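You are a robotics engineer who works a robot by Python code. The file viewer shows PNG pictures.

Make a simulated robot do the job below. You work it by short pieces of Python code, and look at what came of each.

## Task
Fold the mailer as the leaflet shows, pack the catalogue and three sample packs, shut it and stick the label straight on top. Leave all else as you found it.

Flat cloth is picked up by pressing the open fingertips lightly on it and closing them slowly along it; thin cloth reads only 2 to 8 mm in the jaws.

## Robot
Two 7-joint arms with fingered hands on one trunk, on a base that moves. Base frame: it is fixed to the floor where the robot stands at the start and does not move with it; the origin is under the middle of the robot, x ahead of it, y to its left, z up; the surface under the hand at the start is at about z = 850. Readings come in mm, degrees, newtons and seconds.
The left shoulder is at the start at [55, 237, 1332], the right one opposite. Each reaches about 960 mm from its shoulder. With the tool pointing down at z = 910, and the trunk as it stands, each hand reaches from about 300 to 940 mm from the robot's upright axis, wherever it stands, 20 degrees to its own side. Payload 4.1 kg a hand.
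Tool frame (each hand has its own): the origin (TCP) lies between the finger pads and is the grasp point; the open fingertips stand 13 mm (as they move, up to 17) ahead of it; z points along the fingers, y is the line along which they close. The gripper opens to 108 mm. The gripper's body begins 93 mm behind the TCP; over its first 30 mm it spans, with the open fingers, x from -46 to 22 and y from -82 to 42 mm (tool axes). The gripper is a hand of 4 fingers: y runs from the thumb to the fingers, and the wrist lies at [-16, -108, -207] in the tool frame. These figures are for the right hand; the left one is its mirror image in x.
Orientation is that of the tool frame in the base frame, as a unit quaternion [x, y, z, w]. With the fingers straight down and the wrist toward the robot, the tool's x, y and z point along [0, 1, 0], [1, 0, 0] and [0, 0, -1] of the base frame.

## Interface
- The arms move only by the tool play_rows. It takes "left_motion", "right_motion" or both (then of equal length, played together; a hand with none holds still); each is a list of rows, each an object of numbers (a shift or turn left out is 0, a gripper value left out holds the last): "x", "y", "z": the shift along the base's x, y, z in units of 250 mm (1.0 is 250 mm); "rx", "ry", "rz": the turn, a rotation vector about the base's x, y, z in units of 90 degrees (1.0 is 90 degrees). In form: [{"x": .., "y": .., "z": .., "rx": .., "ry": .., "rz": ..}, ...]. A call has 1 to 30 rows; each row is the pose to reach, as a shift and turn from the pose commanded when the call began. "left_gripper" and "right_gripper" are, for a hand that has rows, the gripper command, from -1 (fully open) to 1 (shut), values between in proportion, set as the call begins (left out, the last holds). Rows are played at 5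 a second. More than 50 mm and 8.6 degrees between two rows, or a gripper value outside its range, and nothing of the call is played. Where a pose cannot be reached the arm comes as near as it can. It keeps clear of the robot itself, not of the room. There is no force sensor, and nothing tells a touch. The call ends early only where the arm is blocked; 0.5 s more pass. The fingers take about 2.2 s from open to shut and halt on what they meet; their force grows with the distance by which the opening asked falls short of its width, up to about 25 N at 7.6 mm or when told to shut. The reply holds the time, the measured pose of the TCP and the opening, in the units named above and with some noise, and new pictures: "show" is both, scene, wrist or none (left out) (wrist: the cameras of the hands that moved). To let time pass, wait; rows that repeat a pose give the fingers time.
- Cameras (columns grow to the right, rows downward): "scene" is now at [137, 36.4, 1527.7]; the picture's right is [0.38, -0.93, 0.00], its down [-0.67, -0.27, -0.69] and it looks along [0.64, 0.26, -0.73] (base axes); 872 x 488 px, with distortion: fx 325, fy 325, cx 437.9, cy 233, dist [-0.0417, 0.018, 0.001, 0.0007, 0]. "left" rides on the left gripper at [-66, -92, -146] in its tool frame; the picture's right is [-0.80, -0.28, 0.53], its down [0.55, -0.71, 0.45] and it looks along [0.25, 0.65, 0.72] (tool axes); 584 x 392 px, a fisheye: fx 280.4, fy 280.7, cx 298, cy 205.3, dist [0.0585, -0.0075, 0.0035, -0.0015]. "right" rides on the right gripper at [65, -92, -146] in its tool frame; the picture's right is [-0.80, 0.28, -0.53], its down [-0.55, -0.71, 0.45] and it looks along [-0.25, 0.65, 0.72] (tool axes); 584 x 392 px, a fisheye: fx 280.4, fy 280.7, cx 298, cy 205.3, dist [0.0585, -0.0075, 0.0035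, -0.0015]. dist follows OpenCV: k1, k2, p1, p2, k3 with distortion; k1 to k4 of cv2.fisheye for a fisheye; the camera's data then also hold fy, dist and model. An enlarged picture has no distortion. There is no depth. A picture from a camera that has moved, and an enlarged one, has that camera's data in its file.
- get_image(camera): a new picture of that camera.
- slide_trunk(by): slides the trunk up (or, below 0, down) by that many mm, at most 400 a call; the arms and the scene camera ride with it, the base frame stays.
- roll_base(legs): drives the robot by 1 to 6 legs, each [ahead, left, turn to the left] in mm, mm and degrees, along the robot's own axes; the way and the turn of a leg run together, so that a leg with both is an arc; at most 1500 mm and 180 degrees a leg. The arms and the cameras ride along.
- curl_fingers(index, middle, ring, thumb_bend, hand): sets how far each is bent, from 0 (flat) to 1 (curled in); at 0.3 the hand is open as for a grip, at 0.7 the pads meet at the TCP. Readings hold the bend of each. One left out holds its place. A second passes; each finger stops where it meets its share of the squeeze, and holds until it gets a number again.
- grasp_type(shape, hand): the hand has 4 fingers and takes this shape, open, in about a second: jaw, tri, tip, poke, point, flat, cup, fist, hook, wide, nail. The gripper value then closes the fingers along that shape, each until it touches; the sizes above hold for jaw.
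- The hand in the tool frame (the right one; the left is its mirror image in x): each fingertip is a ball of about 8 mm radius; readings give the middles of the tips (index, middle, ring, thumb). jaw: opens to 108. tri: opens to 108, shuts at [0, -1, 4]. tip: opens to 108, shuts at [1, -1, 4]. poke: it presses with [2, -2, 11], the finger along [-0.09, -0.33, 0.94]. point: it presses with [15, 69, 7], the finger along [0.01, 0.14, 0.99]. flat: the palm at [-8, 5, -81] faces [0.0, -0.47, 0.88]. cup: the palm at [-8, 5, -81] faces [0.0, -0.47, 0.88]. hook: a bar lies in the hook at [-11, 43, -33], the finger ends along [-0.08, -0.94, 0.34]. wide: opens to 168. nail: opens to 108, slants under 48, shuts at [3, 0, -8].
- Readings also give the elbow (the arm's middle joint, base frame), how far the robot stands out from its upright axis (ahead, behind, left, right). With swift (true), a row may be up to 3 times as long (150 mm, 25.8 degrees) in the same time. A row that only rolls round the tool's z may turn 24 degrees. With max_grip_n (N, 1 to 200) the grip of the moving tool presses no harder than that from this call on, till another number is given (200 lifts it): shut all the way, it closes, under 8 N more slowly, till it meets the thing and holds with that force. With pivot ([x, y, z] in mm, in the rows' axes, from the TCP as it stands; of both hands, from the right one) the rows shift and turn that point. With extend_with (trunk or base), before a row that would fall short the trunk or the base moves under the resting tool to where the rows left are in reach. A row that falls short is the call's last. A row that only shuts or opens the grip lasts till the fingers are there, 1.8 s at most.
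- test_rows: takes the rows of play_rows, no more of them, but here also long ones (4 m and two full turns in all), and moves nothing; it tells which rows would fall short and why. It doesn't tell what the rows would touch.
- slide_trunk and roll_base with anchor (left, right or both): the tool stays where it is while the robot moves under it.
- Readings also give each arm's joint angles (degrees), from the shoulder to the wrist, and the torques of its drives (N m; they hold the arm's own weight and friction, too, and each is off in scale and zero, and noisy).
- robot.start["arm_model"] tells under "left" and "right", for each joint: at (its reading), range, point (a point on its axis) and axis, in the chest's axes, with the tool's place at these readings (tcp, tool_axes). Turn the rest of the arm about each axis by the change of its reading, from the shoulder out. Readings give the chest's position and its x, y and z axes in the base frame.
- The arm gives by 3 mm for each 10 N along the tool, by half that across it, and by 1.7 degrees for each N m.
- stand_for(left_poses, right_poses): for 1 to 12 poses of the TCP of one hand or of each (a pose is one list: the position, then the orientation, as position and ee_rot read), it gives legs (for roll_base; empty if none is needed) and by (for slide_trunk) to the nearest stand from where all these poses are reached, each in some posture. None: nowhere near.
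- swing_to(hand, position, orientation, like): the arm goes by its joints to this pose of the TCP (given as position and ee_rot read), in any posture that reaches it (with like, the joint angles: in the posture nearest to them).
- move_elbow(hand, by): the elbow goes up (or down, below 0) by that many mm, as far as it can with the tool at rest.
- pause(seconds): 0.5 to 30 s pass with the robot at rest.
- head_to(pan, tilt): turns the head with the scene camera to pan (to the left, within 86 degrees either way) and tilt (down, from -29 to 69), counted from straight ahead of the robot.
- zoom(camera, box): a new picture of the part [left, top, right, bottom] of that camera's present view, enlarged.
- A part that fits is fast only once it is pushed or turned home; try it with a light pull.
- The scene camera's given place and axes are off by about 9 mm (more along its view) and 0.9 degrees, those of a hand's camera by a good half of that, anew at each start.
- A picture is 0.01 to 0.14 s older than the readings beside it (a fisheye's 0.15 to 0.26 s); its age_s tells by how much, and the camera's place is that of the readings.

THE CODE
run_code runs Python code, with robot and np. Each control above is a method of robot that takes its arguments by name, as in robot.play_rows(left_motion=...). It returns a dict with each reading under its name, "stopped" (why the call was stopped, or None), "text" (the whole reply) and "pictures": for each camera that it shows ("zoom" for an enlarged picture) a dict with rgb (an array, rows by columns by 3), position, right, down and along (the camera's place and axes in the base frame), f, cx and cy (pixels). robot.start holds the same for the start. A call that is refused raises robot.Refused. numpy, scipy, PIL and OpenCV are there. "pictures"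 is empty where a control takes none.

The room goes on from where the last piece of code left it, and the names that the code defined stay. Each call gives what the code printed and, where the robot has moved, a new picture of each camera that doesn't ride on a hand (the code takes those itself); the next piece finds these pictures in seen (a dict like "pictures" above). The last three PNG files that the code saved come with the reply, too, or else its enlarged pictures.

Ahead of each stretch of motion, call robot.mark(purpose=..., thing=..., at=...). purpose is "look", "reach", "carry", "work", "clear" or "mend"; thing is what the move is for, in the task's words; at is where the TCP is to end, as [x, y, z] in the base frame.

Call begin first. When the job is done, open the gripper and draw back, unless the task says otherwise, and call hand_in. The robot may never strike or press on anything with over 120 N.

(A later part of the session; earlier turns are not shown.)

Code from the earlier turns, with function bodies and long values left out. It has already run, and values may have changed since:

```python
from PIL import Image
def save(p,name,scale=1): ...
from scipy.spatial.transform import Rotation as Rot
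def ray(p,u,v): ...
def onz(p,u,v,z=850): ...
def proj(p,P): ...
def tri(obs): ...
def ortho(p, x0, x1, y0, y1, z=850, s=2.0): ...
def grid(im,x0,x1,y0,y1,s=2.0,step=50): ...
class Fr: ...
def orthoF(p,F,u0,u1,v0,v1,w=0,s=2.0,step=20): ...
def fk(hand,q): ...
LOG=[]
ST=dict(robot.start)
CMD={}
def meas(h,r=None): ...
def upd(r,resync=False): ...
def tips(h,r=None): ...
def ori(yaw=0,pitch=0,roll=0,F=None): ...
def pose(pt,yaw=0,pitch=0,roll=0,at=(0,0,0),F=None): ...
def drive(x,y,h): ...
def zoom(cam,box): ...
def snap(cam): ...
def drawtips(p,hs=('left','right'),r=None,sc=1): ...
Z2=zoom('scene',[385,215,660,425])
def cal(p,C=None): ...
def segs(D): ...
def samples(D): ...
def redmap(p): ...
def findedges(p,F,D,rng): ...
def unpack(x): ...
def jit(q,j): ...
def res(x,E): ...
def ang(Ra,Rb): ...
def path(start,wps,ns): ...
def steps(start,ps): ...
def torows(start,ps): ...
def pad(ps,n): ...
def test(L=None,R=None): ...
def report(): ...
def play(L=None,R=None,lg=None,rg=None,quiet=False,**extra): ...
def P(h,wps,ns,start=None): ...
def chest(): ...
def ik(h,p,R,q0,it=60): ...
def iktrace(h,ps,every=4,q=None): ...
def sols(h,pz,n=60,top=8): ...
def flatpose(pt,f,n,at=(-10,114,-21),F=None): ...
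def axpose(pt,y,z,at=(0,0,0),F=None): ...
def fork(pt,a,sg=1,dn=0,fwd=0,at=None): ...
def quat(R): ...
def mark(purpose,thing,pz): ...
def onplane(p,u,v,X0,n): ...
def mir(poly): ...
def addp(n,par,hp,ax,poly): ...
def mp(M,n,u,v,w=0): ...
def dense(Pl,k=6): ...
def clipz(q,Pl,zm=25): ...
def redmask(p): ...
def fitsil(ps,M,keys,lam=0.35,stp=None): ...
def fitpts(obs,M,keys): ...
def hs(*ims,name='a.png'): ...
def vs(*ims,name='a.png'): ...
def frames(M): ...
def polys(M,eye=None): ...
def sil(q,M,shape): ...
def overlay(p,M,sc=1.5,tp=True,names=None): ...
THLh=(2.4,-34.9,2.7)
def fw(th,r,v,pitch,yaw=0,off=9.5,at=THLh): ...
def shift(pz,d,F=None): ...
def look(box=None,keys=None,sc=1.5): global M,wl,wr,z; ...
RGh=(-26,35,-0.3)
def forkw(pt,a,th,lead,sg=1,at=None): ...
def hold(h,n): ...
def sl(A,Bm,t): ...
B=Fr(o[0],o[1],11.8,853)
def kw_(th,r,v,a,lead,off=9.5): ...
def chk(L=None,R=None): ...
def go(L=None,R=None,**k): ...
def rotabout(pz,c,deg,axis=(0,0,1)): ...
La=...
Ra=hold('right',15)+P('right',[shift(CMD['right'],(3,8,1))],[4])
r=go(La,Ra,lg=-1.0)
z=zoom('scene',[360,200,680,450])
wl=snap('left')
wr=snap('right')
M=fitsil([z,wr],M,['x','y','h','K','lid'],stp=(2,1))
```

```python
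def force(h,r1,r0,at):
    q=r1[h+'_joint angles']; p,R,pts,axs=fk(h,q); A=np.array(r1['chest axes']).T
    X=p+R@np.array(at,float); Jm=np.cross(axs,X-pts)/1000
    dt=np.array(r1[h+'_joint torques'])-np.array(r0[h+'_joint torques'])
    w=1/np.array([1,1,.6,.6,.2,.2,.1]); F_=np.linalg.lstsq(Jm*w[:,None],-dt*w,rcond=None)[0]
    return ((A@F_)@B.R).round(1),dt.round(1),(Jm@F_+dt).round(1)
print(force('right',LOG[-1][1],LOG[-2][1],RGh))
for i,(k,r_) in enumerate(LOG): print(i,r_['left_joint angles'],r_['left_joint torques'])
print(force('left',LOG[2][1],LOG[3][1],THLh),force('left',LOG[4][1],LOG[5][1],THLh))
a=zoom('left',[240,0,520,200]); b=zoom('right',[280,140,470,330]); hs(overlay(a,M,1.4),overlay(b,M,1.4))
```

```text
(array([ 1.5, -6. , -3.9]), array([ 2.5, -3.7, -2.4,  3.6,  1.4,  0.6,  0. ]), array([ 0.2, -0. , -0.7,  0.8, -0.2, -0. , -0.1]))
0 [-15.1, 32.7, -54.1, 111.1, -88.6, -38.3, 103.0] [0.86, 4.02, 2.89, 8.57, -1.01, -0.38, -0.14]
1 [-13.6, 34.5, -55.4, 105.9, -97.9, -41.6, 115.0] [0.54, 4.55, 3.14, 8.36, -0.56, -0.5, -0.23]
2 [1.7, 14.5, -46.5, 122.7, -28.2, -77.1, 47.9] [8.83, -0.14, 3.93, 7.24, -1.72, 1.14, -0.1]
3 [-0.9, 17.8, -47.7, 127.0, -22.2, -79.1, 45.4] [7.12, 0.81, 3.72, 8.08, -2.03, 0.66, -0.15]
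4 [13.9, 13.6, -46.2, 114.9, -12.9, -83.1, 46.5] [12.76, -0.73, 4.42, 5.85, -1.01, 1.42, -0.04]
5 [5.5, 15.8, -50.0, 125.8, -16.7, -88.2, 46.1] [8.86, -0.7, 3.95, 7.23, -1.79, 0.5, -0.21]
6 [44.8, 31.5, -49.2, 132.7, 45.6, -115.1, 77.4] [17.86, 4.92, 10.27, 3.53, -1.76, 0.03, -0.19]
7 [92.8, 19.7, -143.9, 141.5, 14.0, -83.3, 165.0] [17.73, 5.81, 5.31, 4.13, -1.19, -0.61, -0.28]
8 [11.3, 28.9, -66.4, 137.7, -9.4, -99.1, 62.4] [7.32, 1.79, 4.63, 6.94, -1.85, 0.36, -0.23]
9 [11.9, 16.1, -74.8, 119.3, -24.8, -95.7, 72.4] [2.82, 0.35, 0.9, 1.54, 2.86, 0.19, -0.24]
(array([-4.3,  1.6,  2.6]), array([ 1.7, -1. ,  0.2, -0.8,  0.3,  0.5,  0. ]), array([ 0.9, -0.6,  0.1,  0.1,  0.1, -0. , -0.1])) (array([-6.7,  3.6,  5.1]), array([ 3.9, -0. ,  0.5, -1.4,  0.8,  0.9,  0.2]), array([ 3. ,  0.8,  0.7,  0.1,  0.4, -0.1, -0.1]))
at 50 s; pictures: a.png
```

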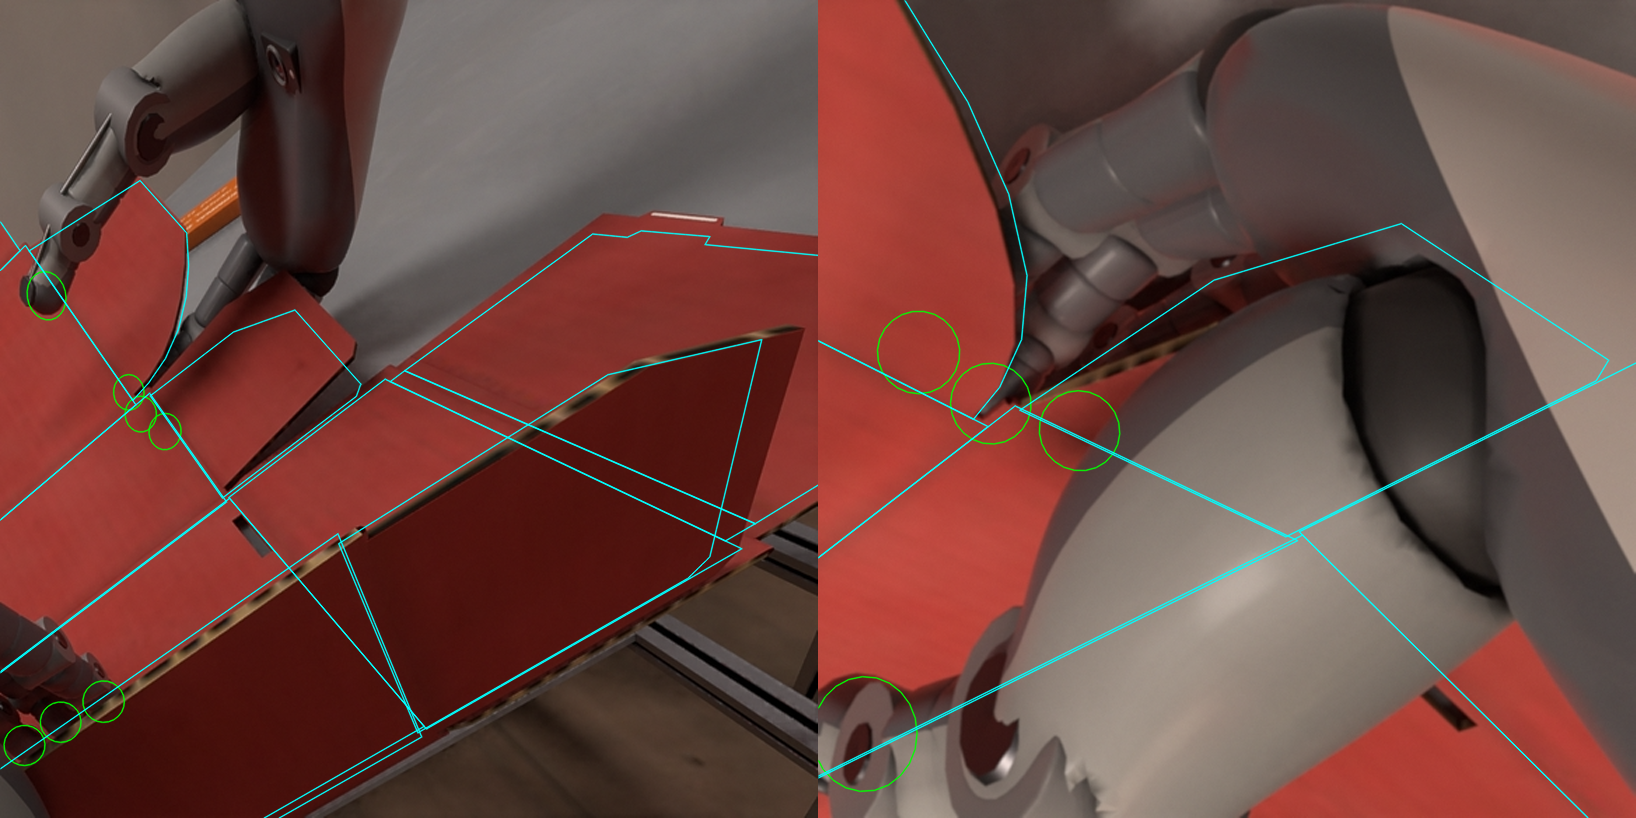

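```python
B=Fr(326.6,-37.5,11.4,853)
Ra=P('right',[kw_(42,56,-116,27,-4),kw_(60,59,-115,48,4),kw_(80,62,-113,66,12),kw_(100,64,-112,80,18)],[3,4,4,4])
La=P('left',[shift(CMD['left'],(0,0,-2))],[3])
mark('work','mailer back wall',Ra[-1])
r=go(La,Ra)
z=zoom('scene',[360,170,680,450]); wl=snap('left'); wr=snap('right')
M.update(K=93,lid=0)
M=fitsil([z,wl],M,['x','y','h','K','lid'],stp=(2,1))
Image.fromarray(overlay(z,M)).save('a.png'); hs(overlay(wl,M),overlay(wr,M),name='b.png')
```

```text
left 15 [0.8 0. ]
right 15 [8.9 6.1]
every row is in reach
t 53.9
left tcpB [-62.3 -29.2   7.3] errB [ 3.  -2.4  7.3] ang 2.3 w 104.2 q [11.8, 16.2, -74.9, 119.0, -25.0, -95.2, 72.5] elbB [-301.  283.  107.]
   tipsB [[-1.5, -37.5, 8.2], [-1.0, -19.1, 7.8], [-0.6, -0.8, 12.4], [-123.4, -23.0, 0.4]] bend [0.31, 0.3, 0.3, 0.31]
right tcpB [  46.8 -120.9   94.8] errB [ 0.5 -2.  -0.7] ang 0.5 w 54.2 q [-1.4, 24.9, -8.6, 109.9, 94.0, -56.2, 29.8] elbB [-332. -427.  124.]
   tipsB [[78.8, -105.1, 96.9], [76.7, -108.6, 78.3], [75.3, -114.3, 62.4], [12.7, -128.1, 98.2]] bend [0.5, 0.5, 0.5, 0.49]
{'x': 321.8, 'y': -40.0, 'h': 10.3, 'K': 89.0, 'lid': 2.2} 0.1882
at 54 s; pictures: scene, a.png, b.png
```

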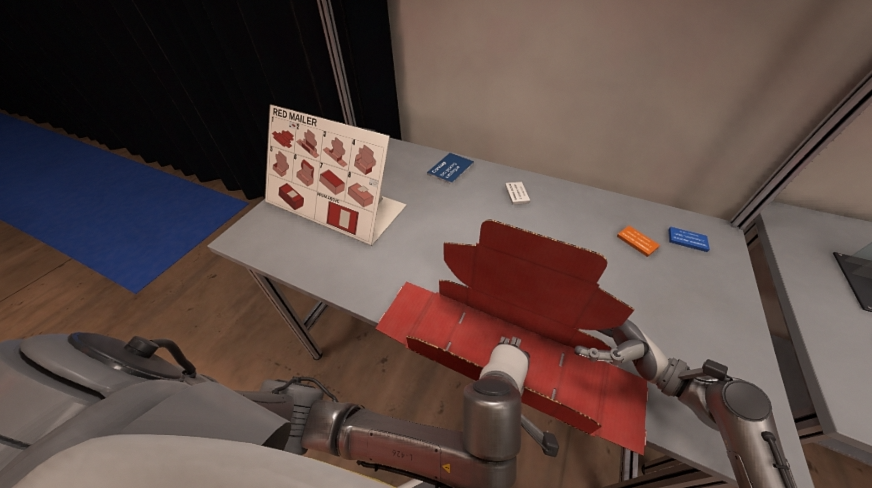

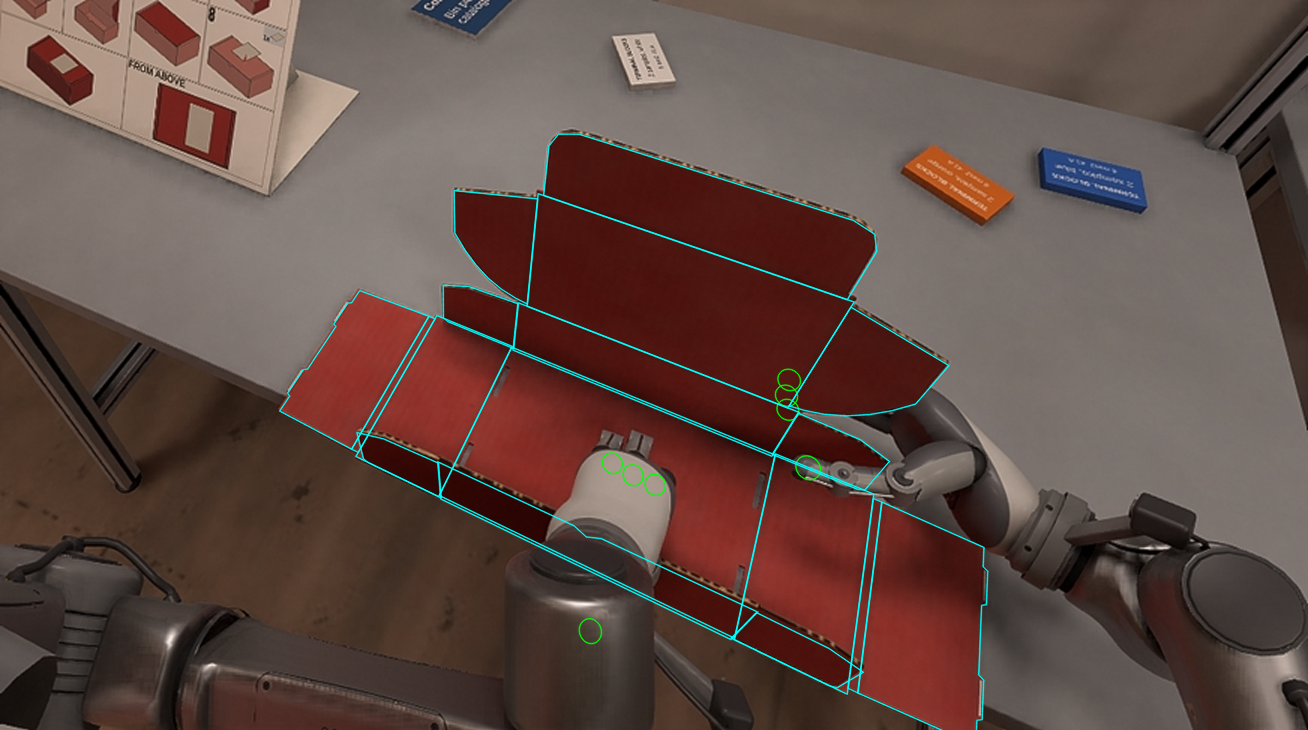

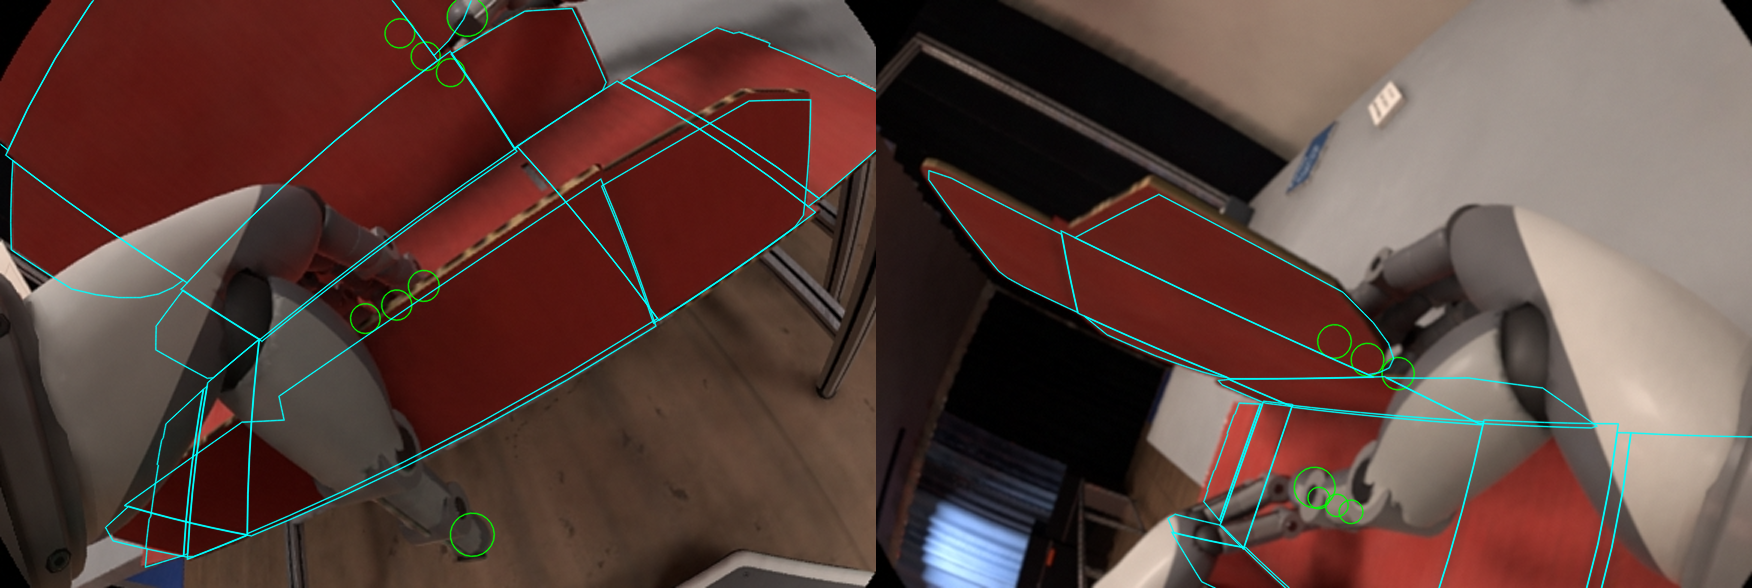

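```python
B=Fr(321.6,-40,10.4,853)
Ra=P('right',[kw_(112,65,-109,88,20),kw_(130,66,-108,96,20),kw_(147,66,-108,103,20)],[4,3,4])
mark('work','mailer back wall',Ra[-1])
r=go(None,Ra)
print(force('right',LOG[-1][1],LOG[-2][1],RGh))
z=zoom('scene',[360,200,680,470]); wl=snap('left'); wr=snap('right')
M.update(K=138,lid=-15)
M=fitsil([z,wr],M,['x','y','h','K','lid'],stp=(2,1))
Image.fromarray(overlay(z,M)).save('a.png'); hs(overlay(wl,M),overlay(wr,M),name='b.png')
```

```text
right 11 [9.7 3.3]
every row is in reach
t 56.6
left tcpB [-58.7 -28.2   7.2] errB [ 0.7 -1.8  7.2] ang 2.5 w 103.7 q [11.8, 16.2, -75.0, 119.0, -25.2, -95.0, 72.6] elbB [-299.  281.  108.]
   tipsB [[2.2, -35.3, 8.2], [2.6, -16.7, 7.8], [2.4, 1.4, 12.4], [-119.9, -23.2, 0.1]] bend [0.31, 0.3, 0.3, 0.31]
right tcpB [ -10.7 -111.7   66.3] errB [ 2.2 -2.   5. ] ang 1.4 w 54.8 q [-14.2, 20.6, -8.8, 119.2, 88.8, -49.1, 2.6] elbB [-410. -410.  116.]
   tipsB [[18.8, -96.6, 79.6], [24.9, -101.6, 61.9], [34.4, -108.9, 49.1], [-43.7, -117.3, 56.1]] bend [0.5, 0.49, 0.46, 0.49]
(array([12.2, -2.5, 14.8]), array([-18. ,  -0.5,  -7.8,  -4.5,  -1.4,  -3.5,   0.1]), array([-8.3, -2.6, -1.5,  1.8, -0.2,  0.7,  0. ]))
{'x': 320.2, 'y': -39.8, 'h': 10.4, 'K': 133.1, 'lid': -1.7} 0.5519
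at 57 s; pictures: scene, a.png, b.png
```

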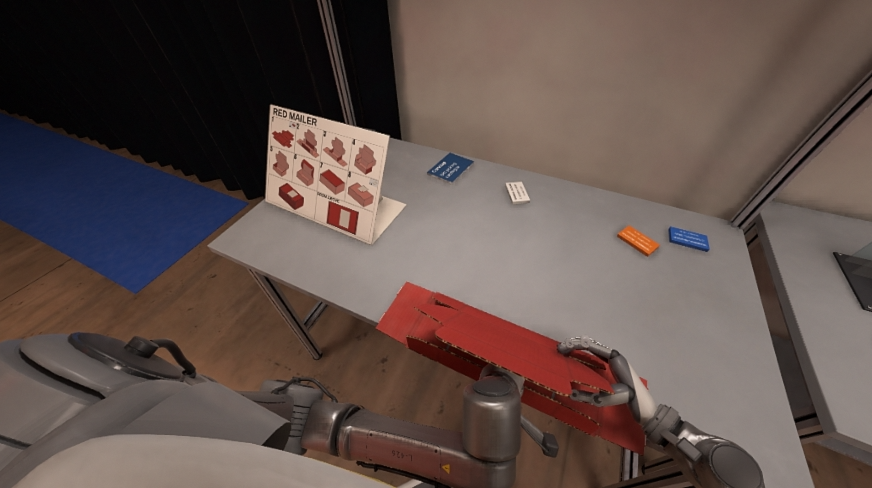

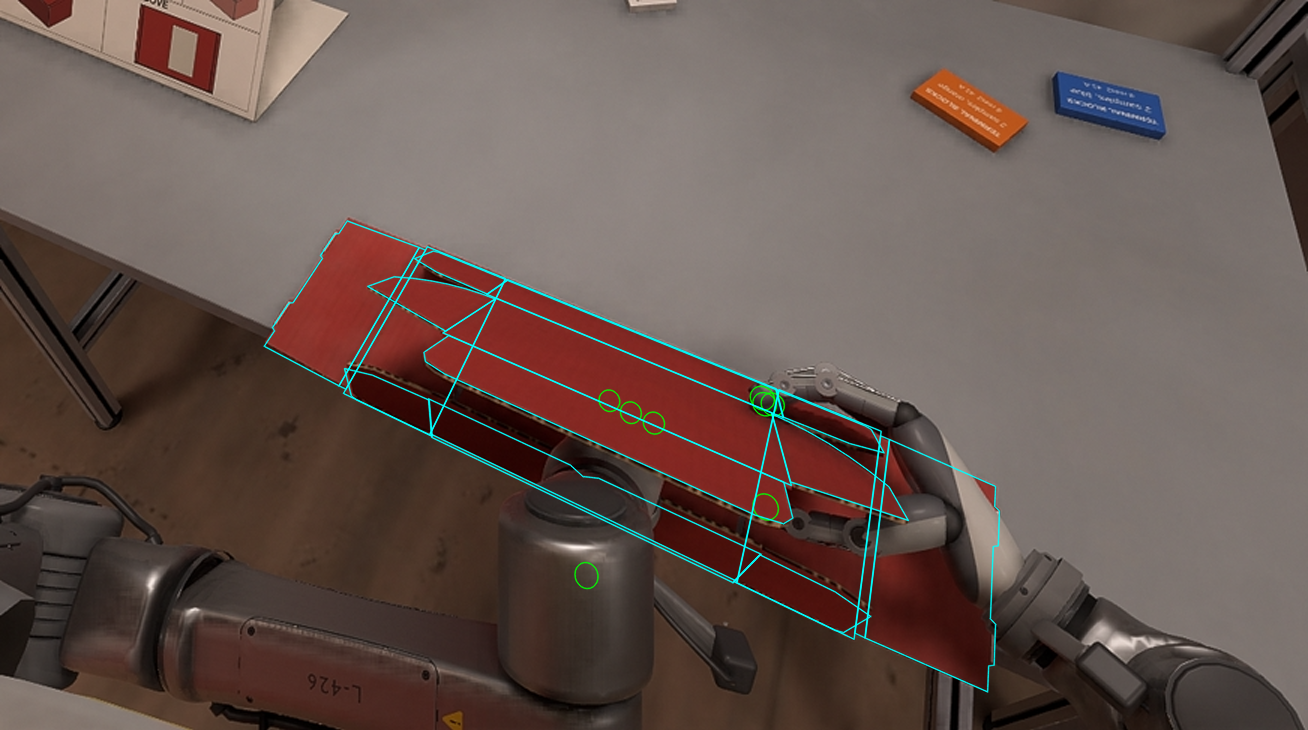

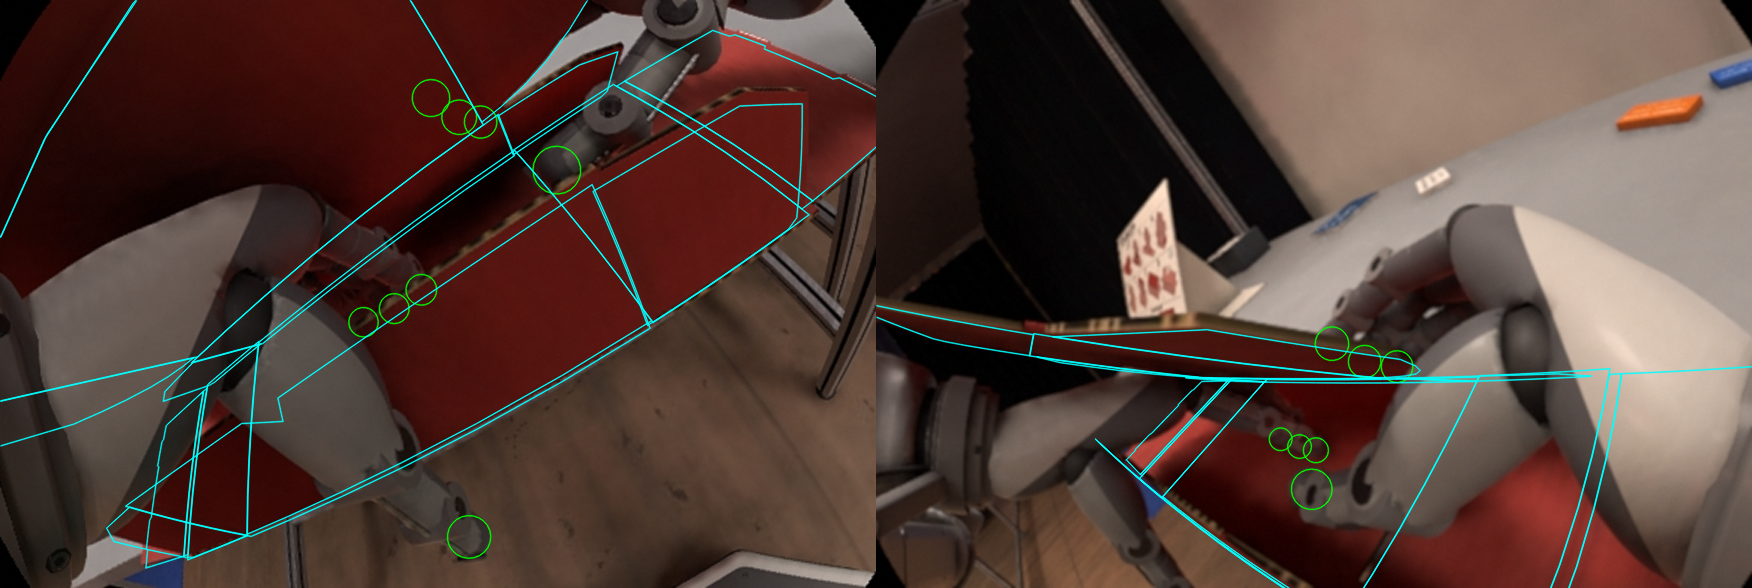

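```python
B=Fr(320.6,-39.9,10.4,853)
Ra=P('right',[kw_(115,65,-110,92,17),kw_(88,64,-116,87,10),kw_(76,62,-135,86,5)],[4,4,3])
mark('clear','mailer back wall',Ra[-1])
r=go(None,Ra)
z=zoom('scene',[360,170,680,470]); wl=snap('left'); wr=snap('right')
M.update(K=88,lid=-3,F=91)
M=fitsil([z,wr,wl],M,['x','y','h','K','lid'],stp=(2,1))
Image.fromarray(overlay(z,M)).save('a.png'); hs(overlay(wl,M),overlay(wr,M),name='b.png')
```

```text
right 11 [12.9  3.9]
every row is in reach
t 59.8
left tcpB [-57.9 -28.9   8.2] errB [ 0.6 -2.3  8.2] ang 2.3 w 104.5 q [11.9, 16.2, -74.9, 119.1, -24.9, -95.3, 72.4] elbB [-302.  282.  107.]
   tipsB [[3.1, -36.1, 9.1], [3.9, -17.1, 8.0], [3.3, 0.6, 13.3], [-119.1, -23.9, 1.3]] bend [0.31, 0.3, 0.3, 0.31]
right tcpB [  67.7 -139.3   82.7] errB [-0.1 -1.2 -2. ] ang 0.1 w 54.1 q [-7.5, 18.6, -3.3, 108.6, 98.1, -48.0, 17.6] elbB [-365. -400.  109.]
   tipsB [[101.7, -131.1, 89.8], [101.9, -132.7, 70.1], [100.3, -135.3, 53.9], [32.7, -139.1, 82.0]] bend [0.5, 0.5, 0.5, 0.49]
{'x': 319.8, 'y': -42.9, 'h': 10.4, 'K': 90.7, 'lid': 3.4} 0.436
at 60 s; pictures: scene, a.png, b.png
```

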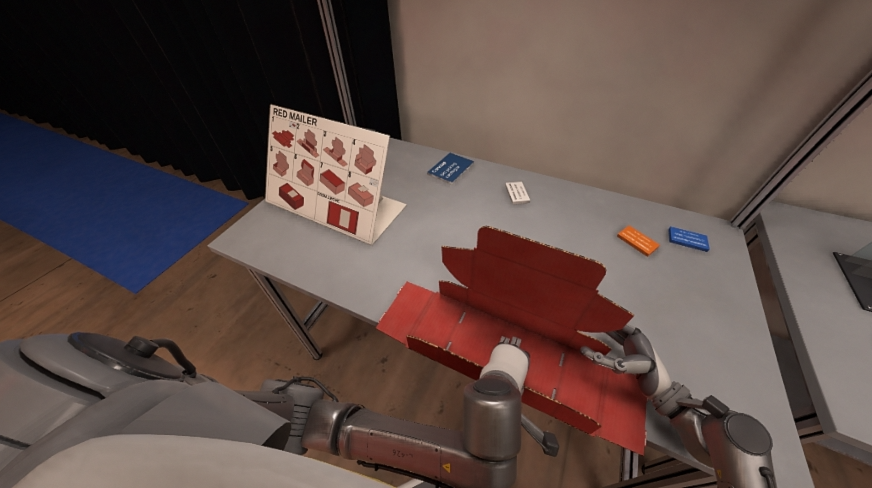

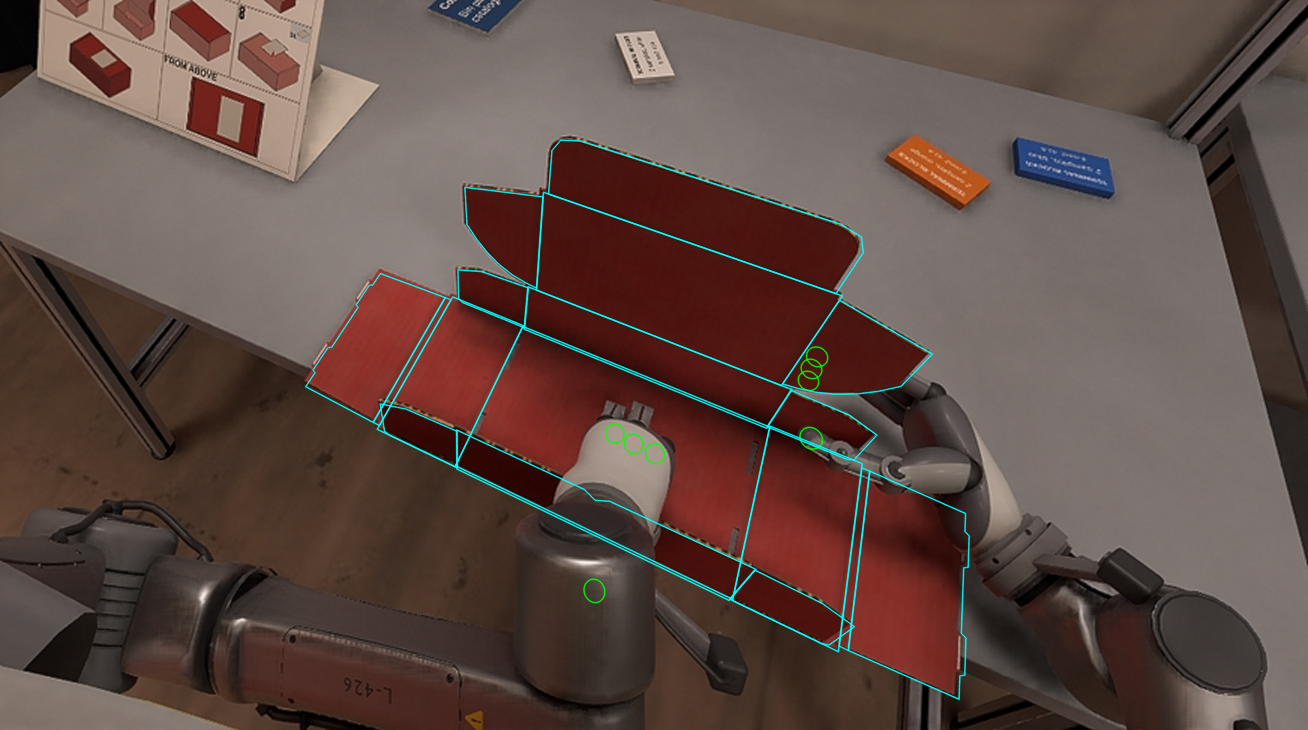

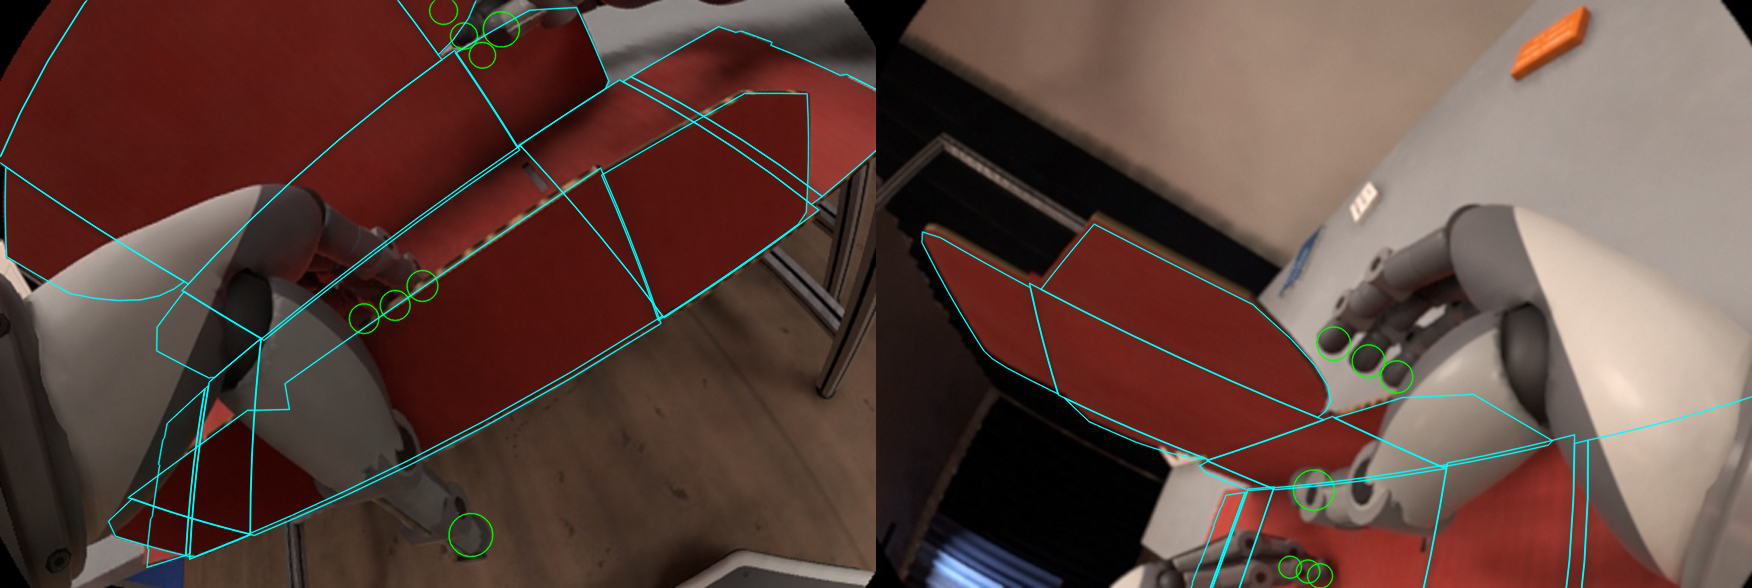

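```python
a=zoom('scene',[370,220,510,370]); b=zoom('scene',[520,255,660,460]); c=zoom('left',[280,0,584,250]); d=zoom('right',[0,90,400,392])
M=fitsil([z],M,['x','y','h'],stp=(1,.4))
vs(overlay(a,M,1.5),overlay(b,M,1.5),name='a.png'); hs(overlay(c,M,1.4),overlay(d,M,1.4),name='b.png')
```

```text
{'x': 319.9, 'y': -39.9, 'h': 10.1} 0.0943
at 60 s; pictures: a.png, b.png
```

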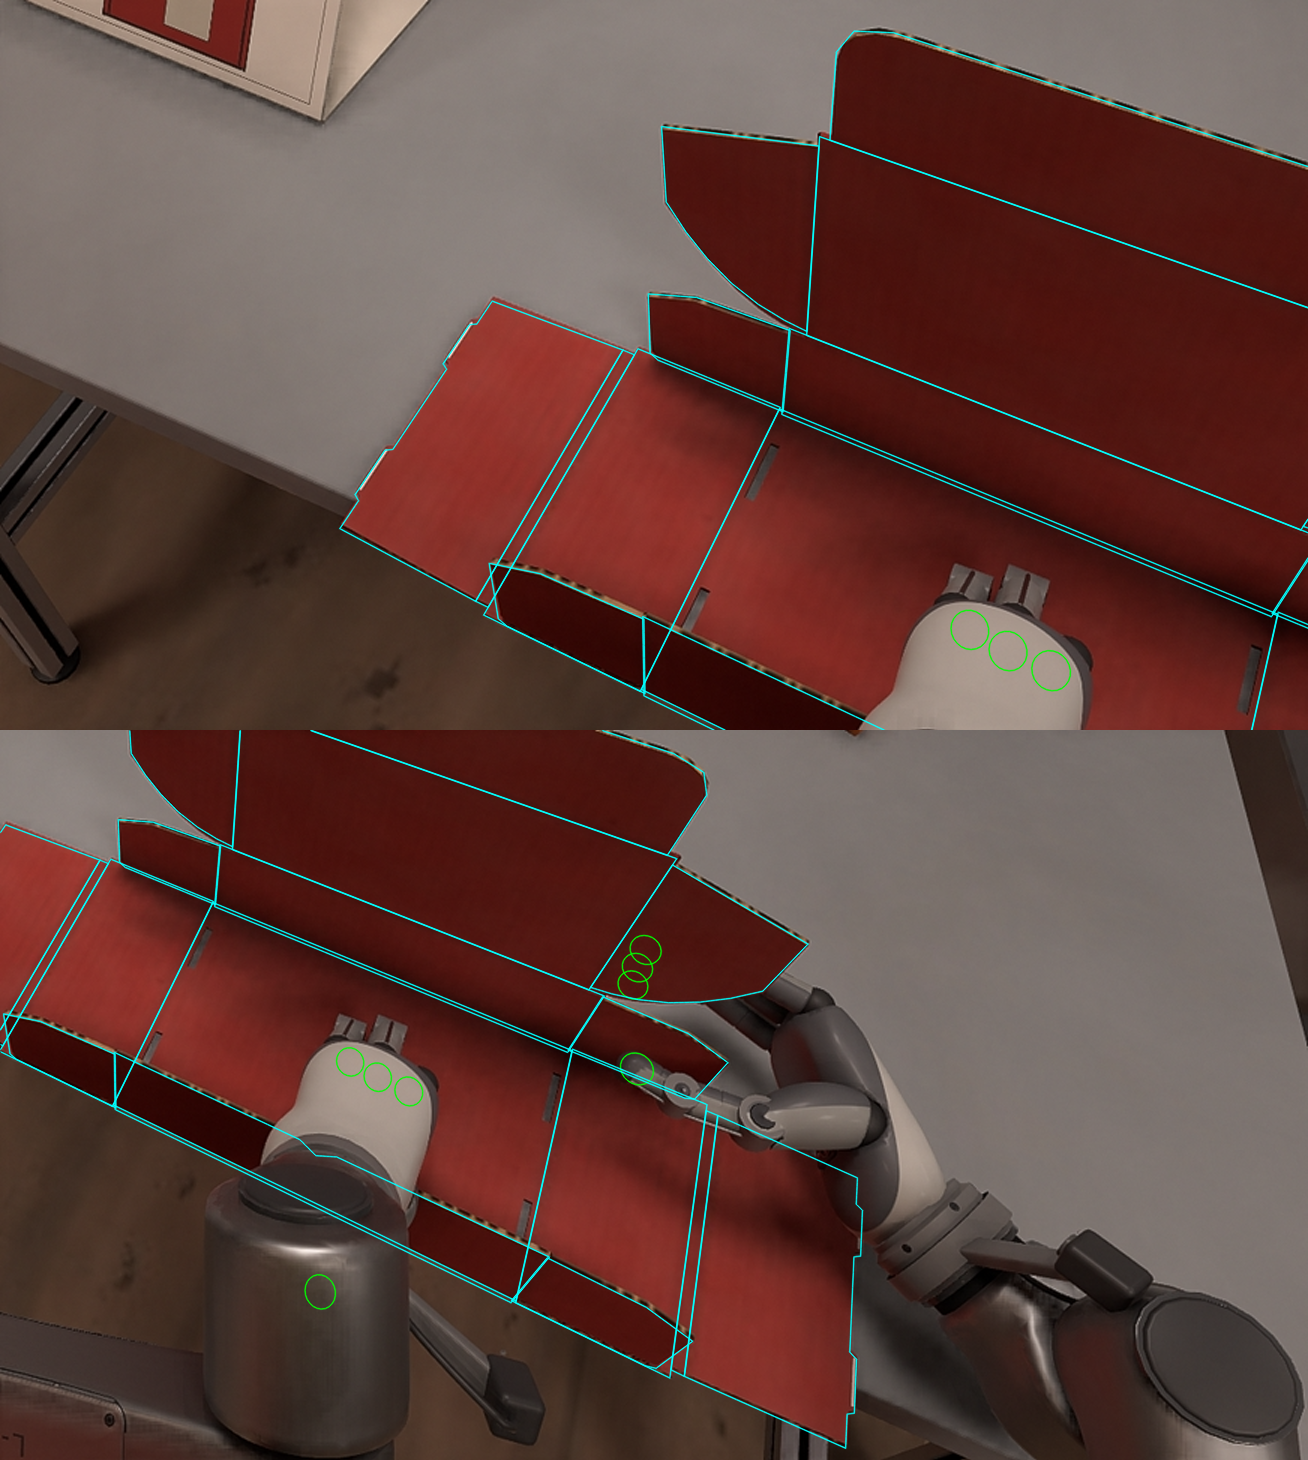

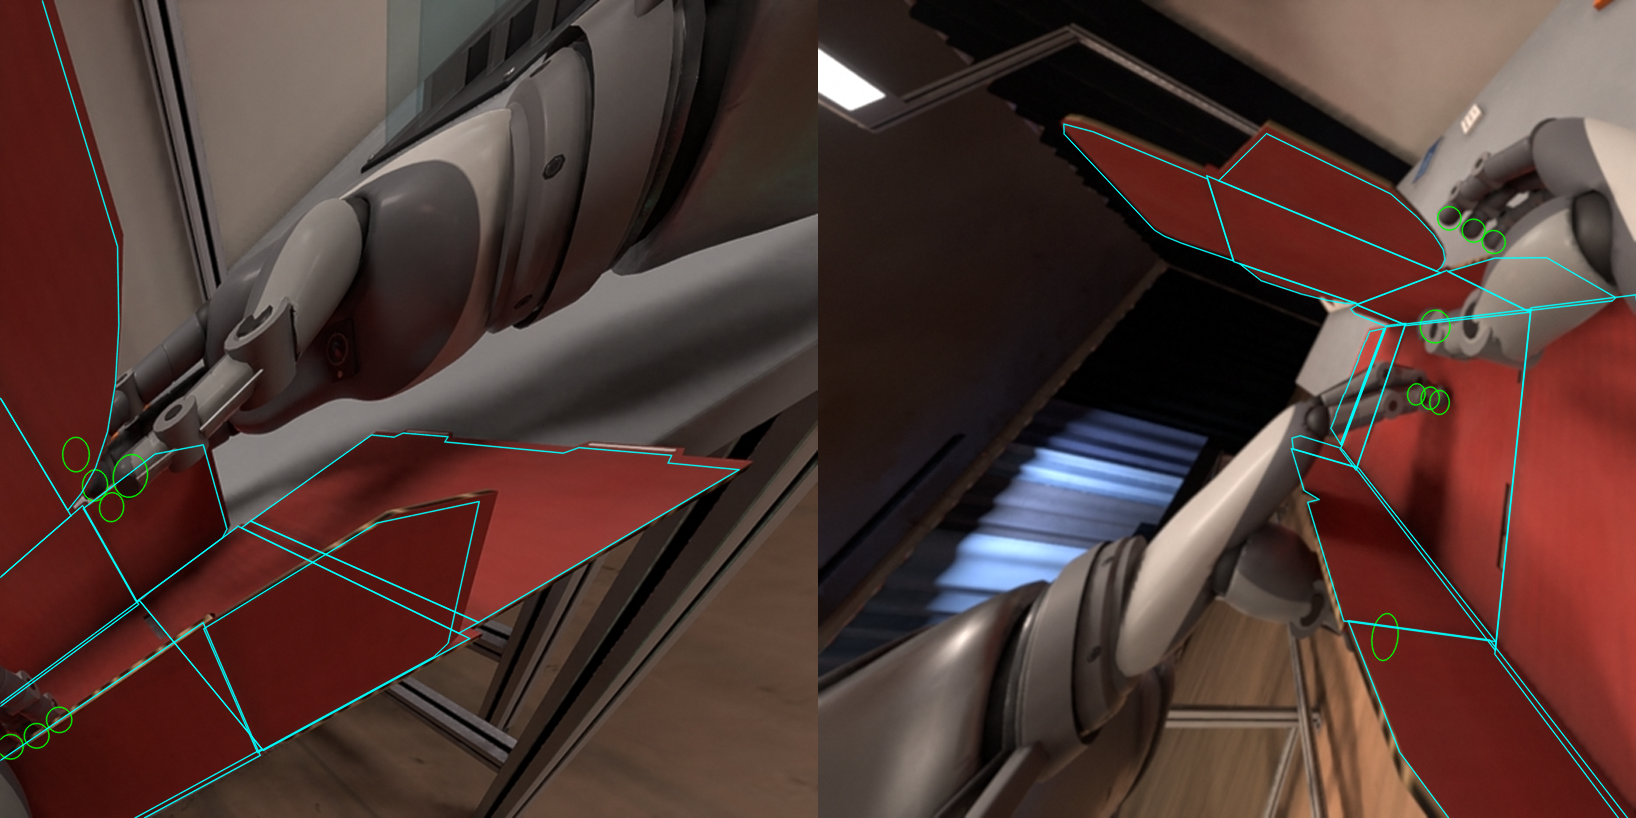

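```python
B=Fr(319.9,-39.9,10.2,853)
CMD['right']=meas('right')
THRh=(-2.4,-34.9,2.7)
def kt(th,r,v,a,off=9.5):
    t=np.radians(th); return fork((76.5+r*np.cos(t)-off*np.sin(t),v,-1.5+r*np.sin(t)+off*np.cos(t)),a,at=THRh,fwd=5)
Ra=P('right',[kt(100,108,-104,86),kt(80,110,-100,80),kt(58,110,-100,66)],[4,3,4])
Rb=P('right',[kt(80,108,-102,78),kt(101,100,-120,86)],[3,4],Ra[-1])
mark('work','mailer lid',Ra[-1])
r=go(None,Ra+Rb)
z=zoom('scene',[360,170,680,470]); wl=snap('left'); wr=snap('right')
M=fitsil([z],M,['x','y','h','K','lid'],stp=(2,1))
Image.fromarray(overlay(z,M)).save('a.png'); hs(overlay(wl,M),overlay(wr,M),name='b.png')
```

```text
right 18 [16.7  4.7]
every row is in reach
t 63.9
left tcpB [-57.2 -29.3   7.7] errB [ 0.5 -2.4  7.7] ang 2.0 w 104.0 q [11.9, 16.2, -74.8, 119.0, -24.8, -95.2, 72.4] elbB [-302.  281.  107.]
   tipsB [[3.7, -36.5, 8.2], [4.4, -17.7, 7.7], [4.0, 0.2, 12.4], [-118.5, -24.4, 1.1]] bend [0.31, 0.3, 0.3, 0.31]
right tcpB [  82.8 -125.8   95. ] errB [ 0.1 -0.   0.2] ang 0.6 w 54.2 q [-10.1, 18.2, -9.8, 115.0, 83.3, -32.5, 28.9] elbB [-379. -395.  111.]
   tipsB [[117.9, -123.7, 101.9], [117.7, -125.6, 82.3], [115.6, -128.3, 66.1], [48.5, -119.2, 94.2]] bend [0.5, 0.5, 0.5, 0.49]
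{'x': 321.2, 'y': -39.4, 'h': 10.2, 'K': 73.4, 'lid': 2.7} 0.0867
at 64 s; pictures: scene, a.png, b.png
```

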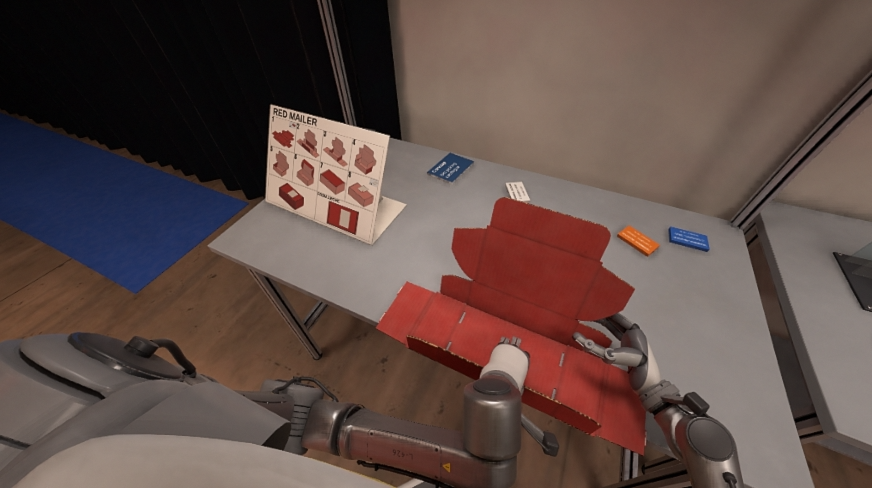

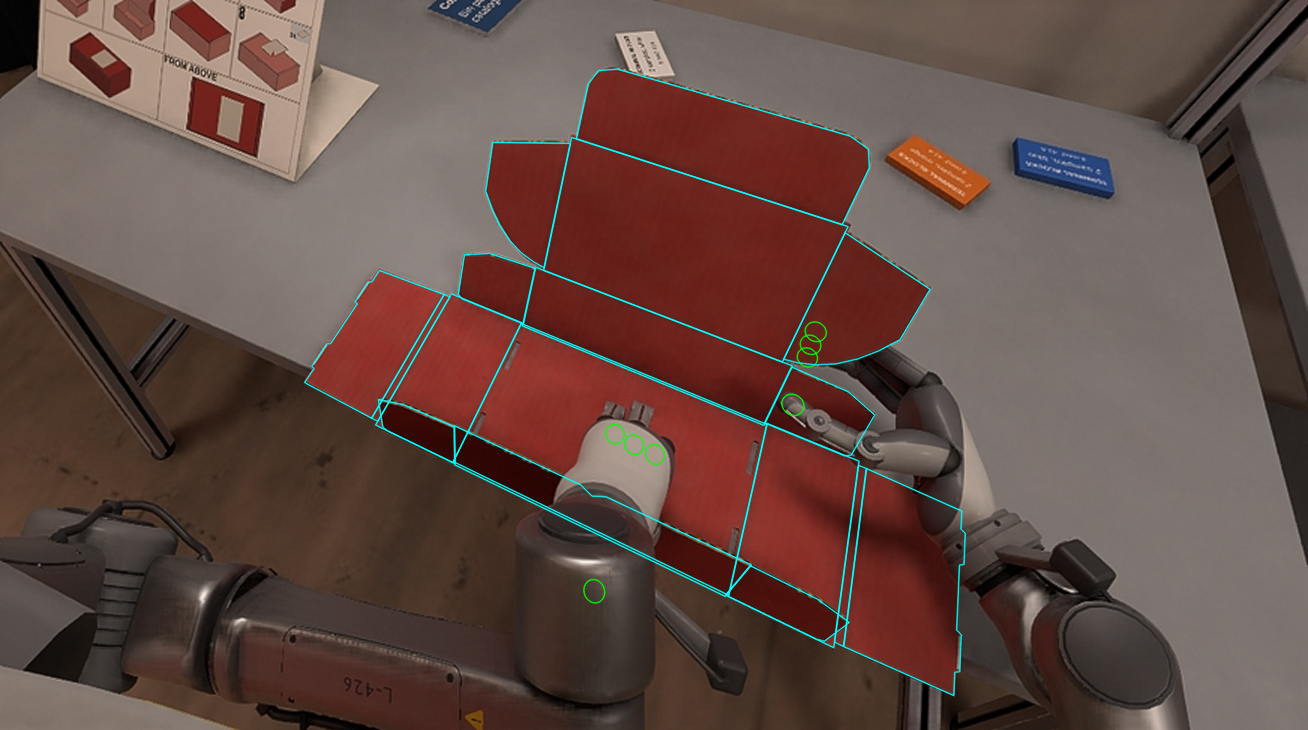

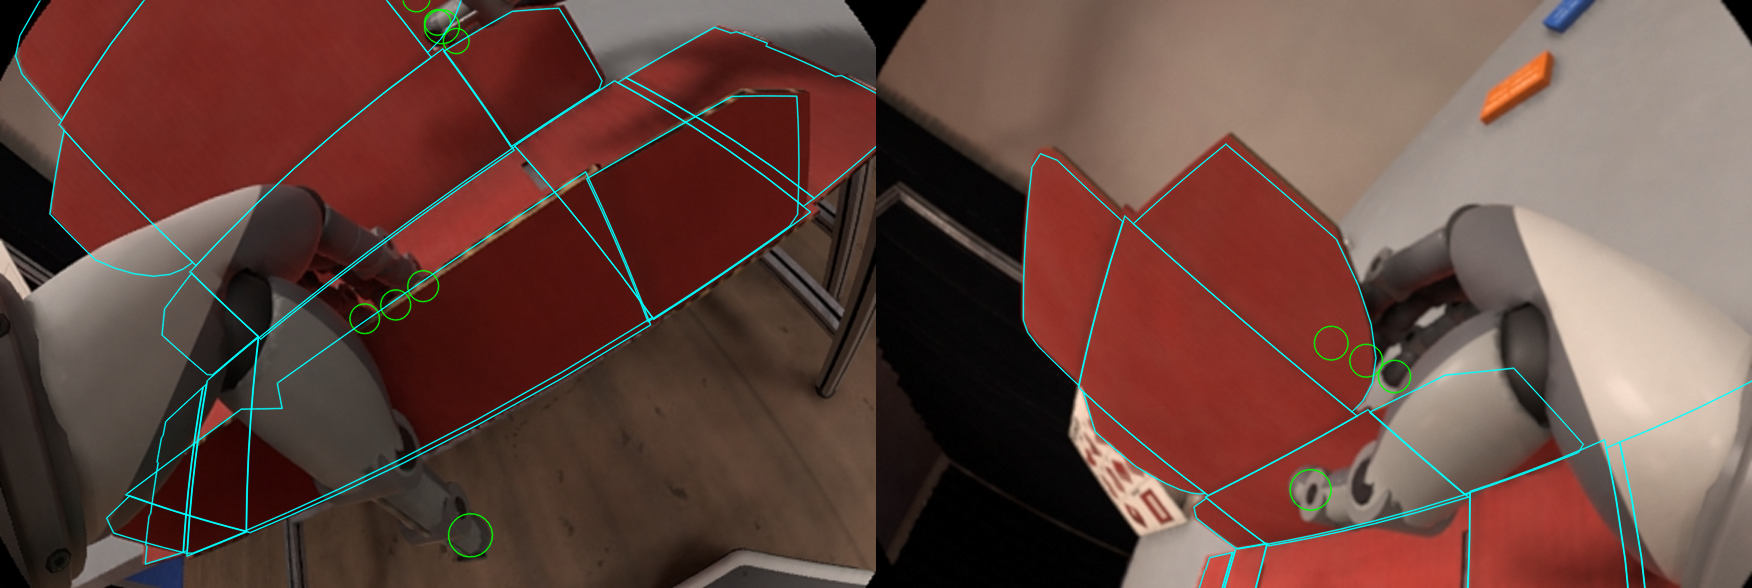

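```python
B=Fr(320.5,-39.8,10.2,853)
def earp(v,sg,u=0,zz=40,dn=20): return fork((u,-sg*v,zz),90,sg=sg,dn=dn,at=(0,0,0))
Ra=P('right',[kw_(78,64,-118,84,6),kw_(88,63,-116,88,8),kw_(82,62,-140,88,4),fork((92,-215,48),90,dn=12,at=RGh),earp(208,1)],[3,4,3,4,6])
Lw=[pose((-57,-27,45),0,0),pose((-52,-5,100),0,0,-6),pose((-20,130,118),0,0,-36),pose((0,220,72),0,0,-62),earp(208,-1)]
La=hold('left',7)+P('left',Lw,[3,3,5,5,4])
print(ang(Lw[-1][1],Lw[-2][1]))
chk(La,Ra); iktrace('left',La[7:]); iktrace('right',Ra)
```

```text
8.000000000000009
left 27 [33.3  7. ]
right 27 [21.8  4.5]
every row is in reach
3 [  14.   14.  -69.  128.  -16. -104.   65.] 0.0 elb [-284.  268.  111.] wr [-164.   -2.  272.]
7 [  8.  25. -53. 142.  -2. -93.  63.] 0.0 elb [-322.  338.  123.] wr [-150.  113.  305.]
11 [ -7.  44. -23. 138.  39. -53.  55.] 0.0 elb [-423.  452.  189.] wr [-123.  303.  258.]
15 [ -7.  56. -21. 119.  94. -27.  20.] 0.0 elb [-425.  506.  250.] wr [-108.  410.  155.]
19 [ -8.  47. -17. 110. 110. -34.   3.] 0.0 elb [-428.  469.  206.] wr [-108.  408.   96.]
3 [ -6.  22.  -9. 110.  98. -43.  20.] 0.0 elb [-354. -421.  116.] wr [ -22. -339.   78.]
7 [ -7.  22.  -8. 110. 100. -44.  16.] 0.0 elb [-360. -419.  115.] wr [ -28. -343.   74.]
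11 [-10.  26.  -5. 112.  97. -42.  16.] 0.0 elb [-379. -447.  128.] wr [ -42. -390.   87.]
15 [-14.  30.  -5. 116.  88. -40.  19.] 0.0 elb [-402. -470.  142.] wr [ -65. -415.  102.]
19 [-20.  29.  -7. 120.  82. -38.  18.] 0.0 elb [-443. -469.  150.] wr [-108. -408.   96.]
at 64 s; pictures: scene
```

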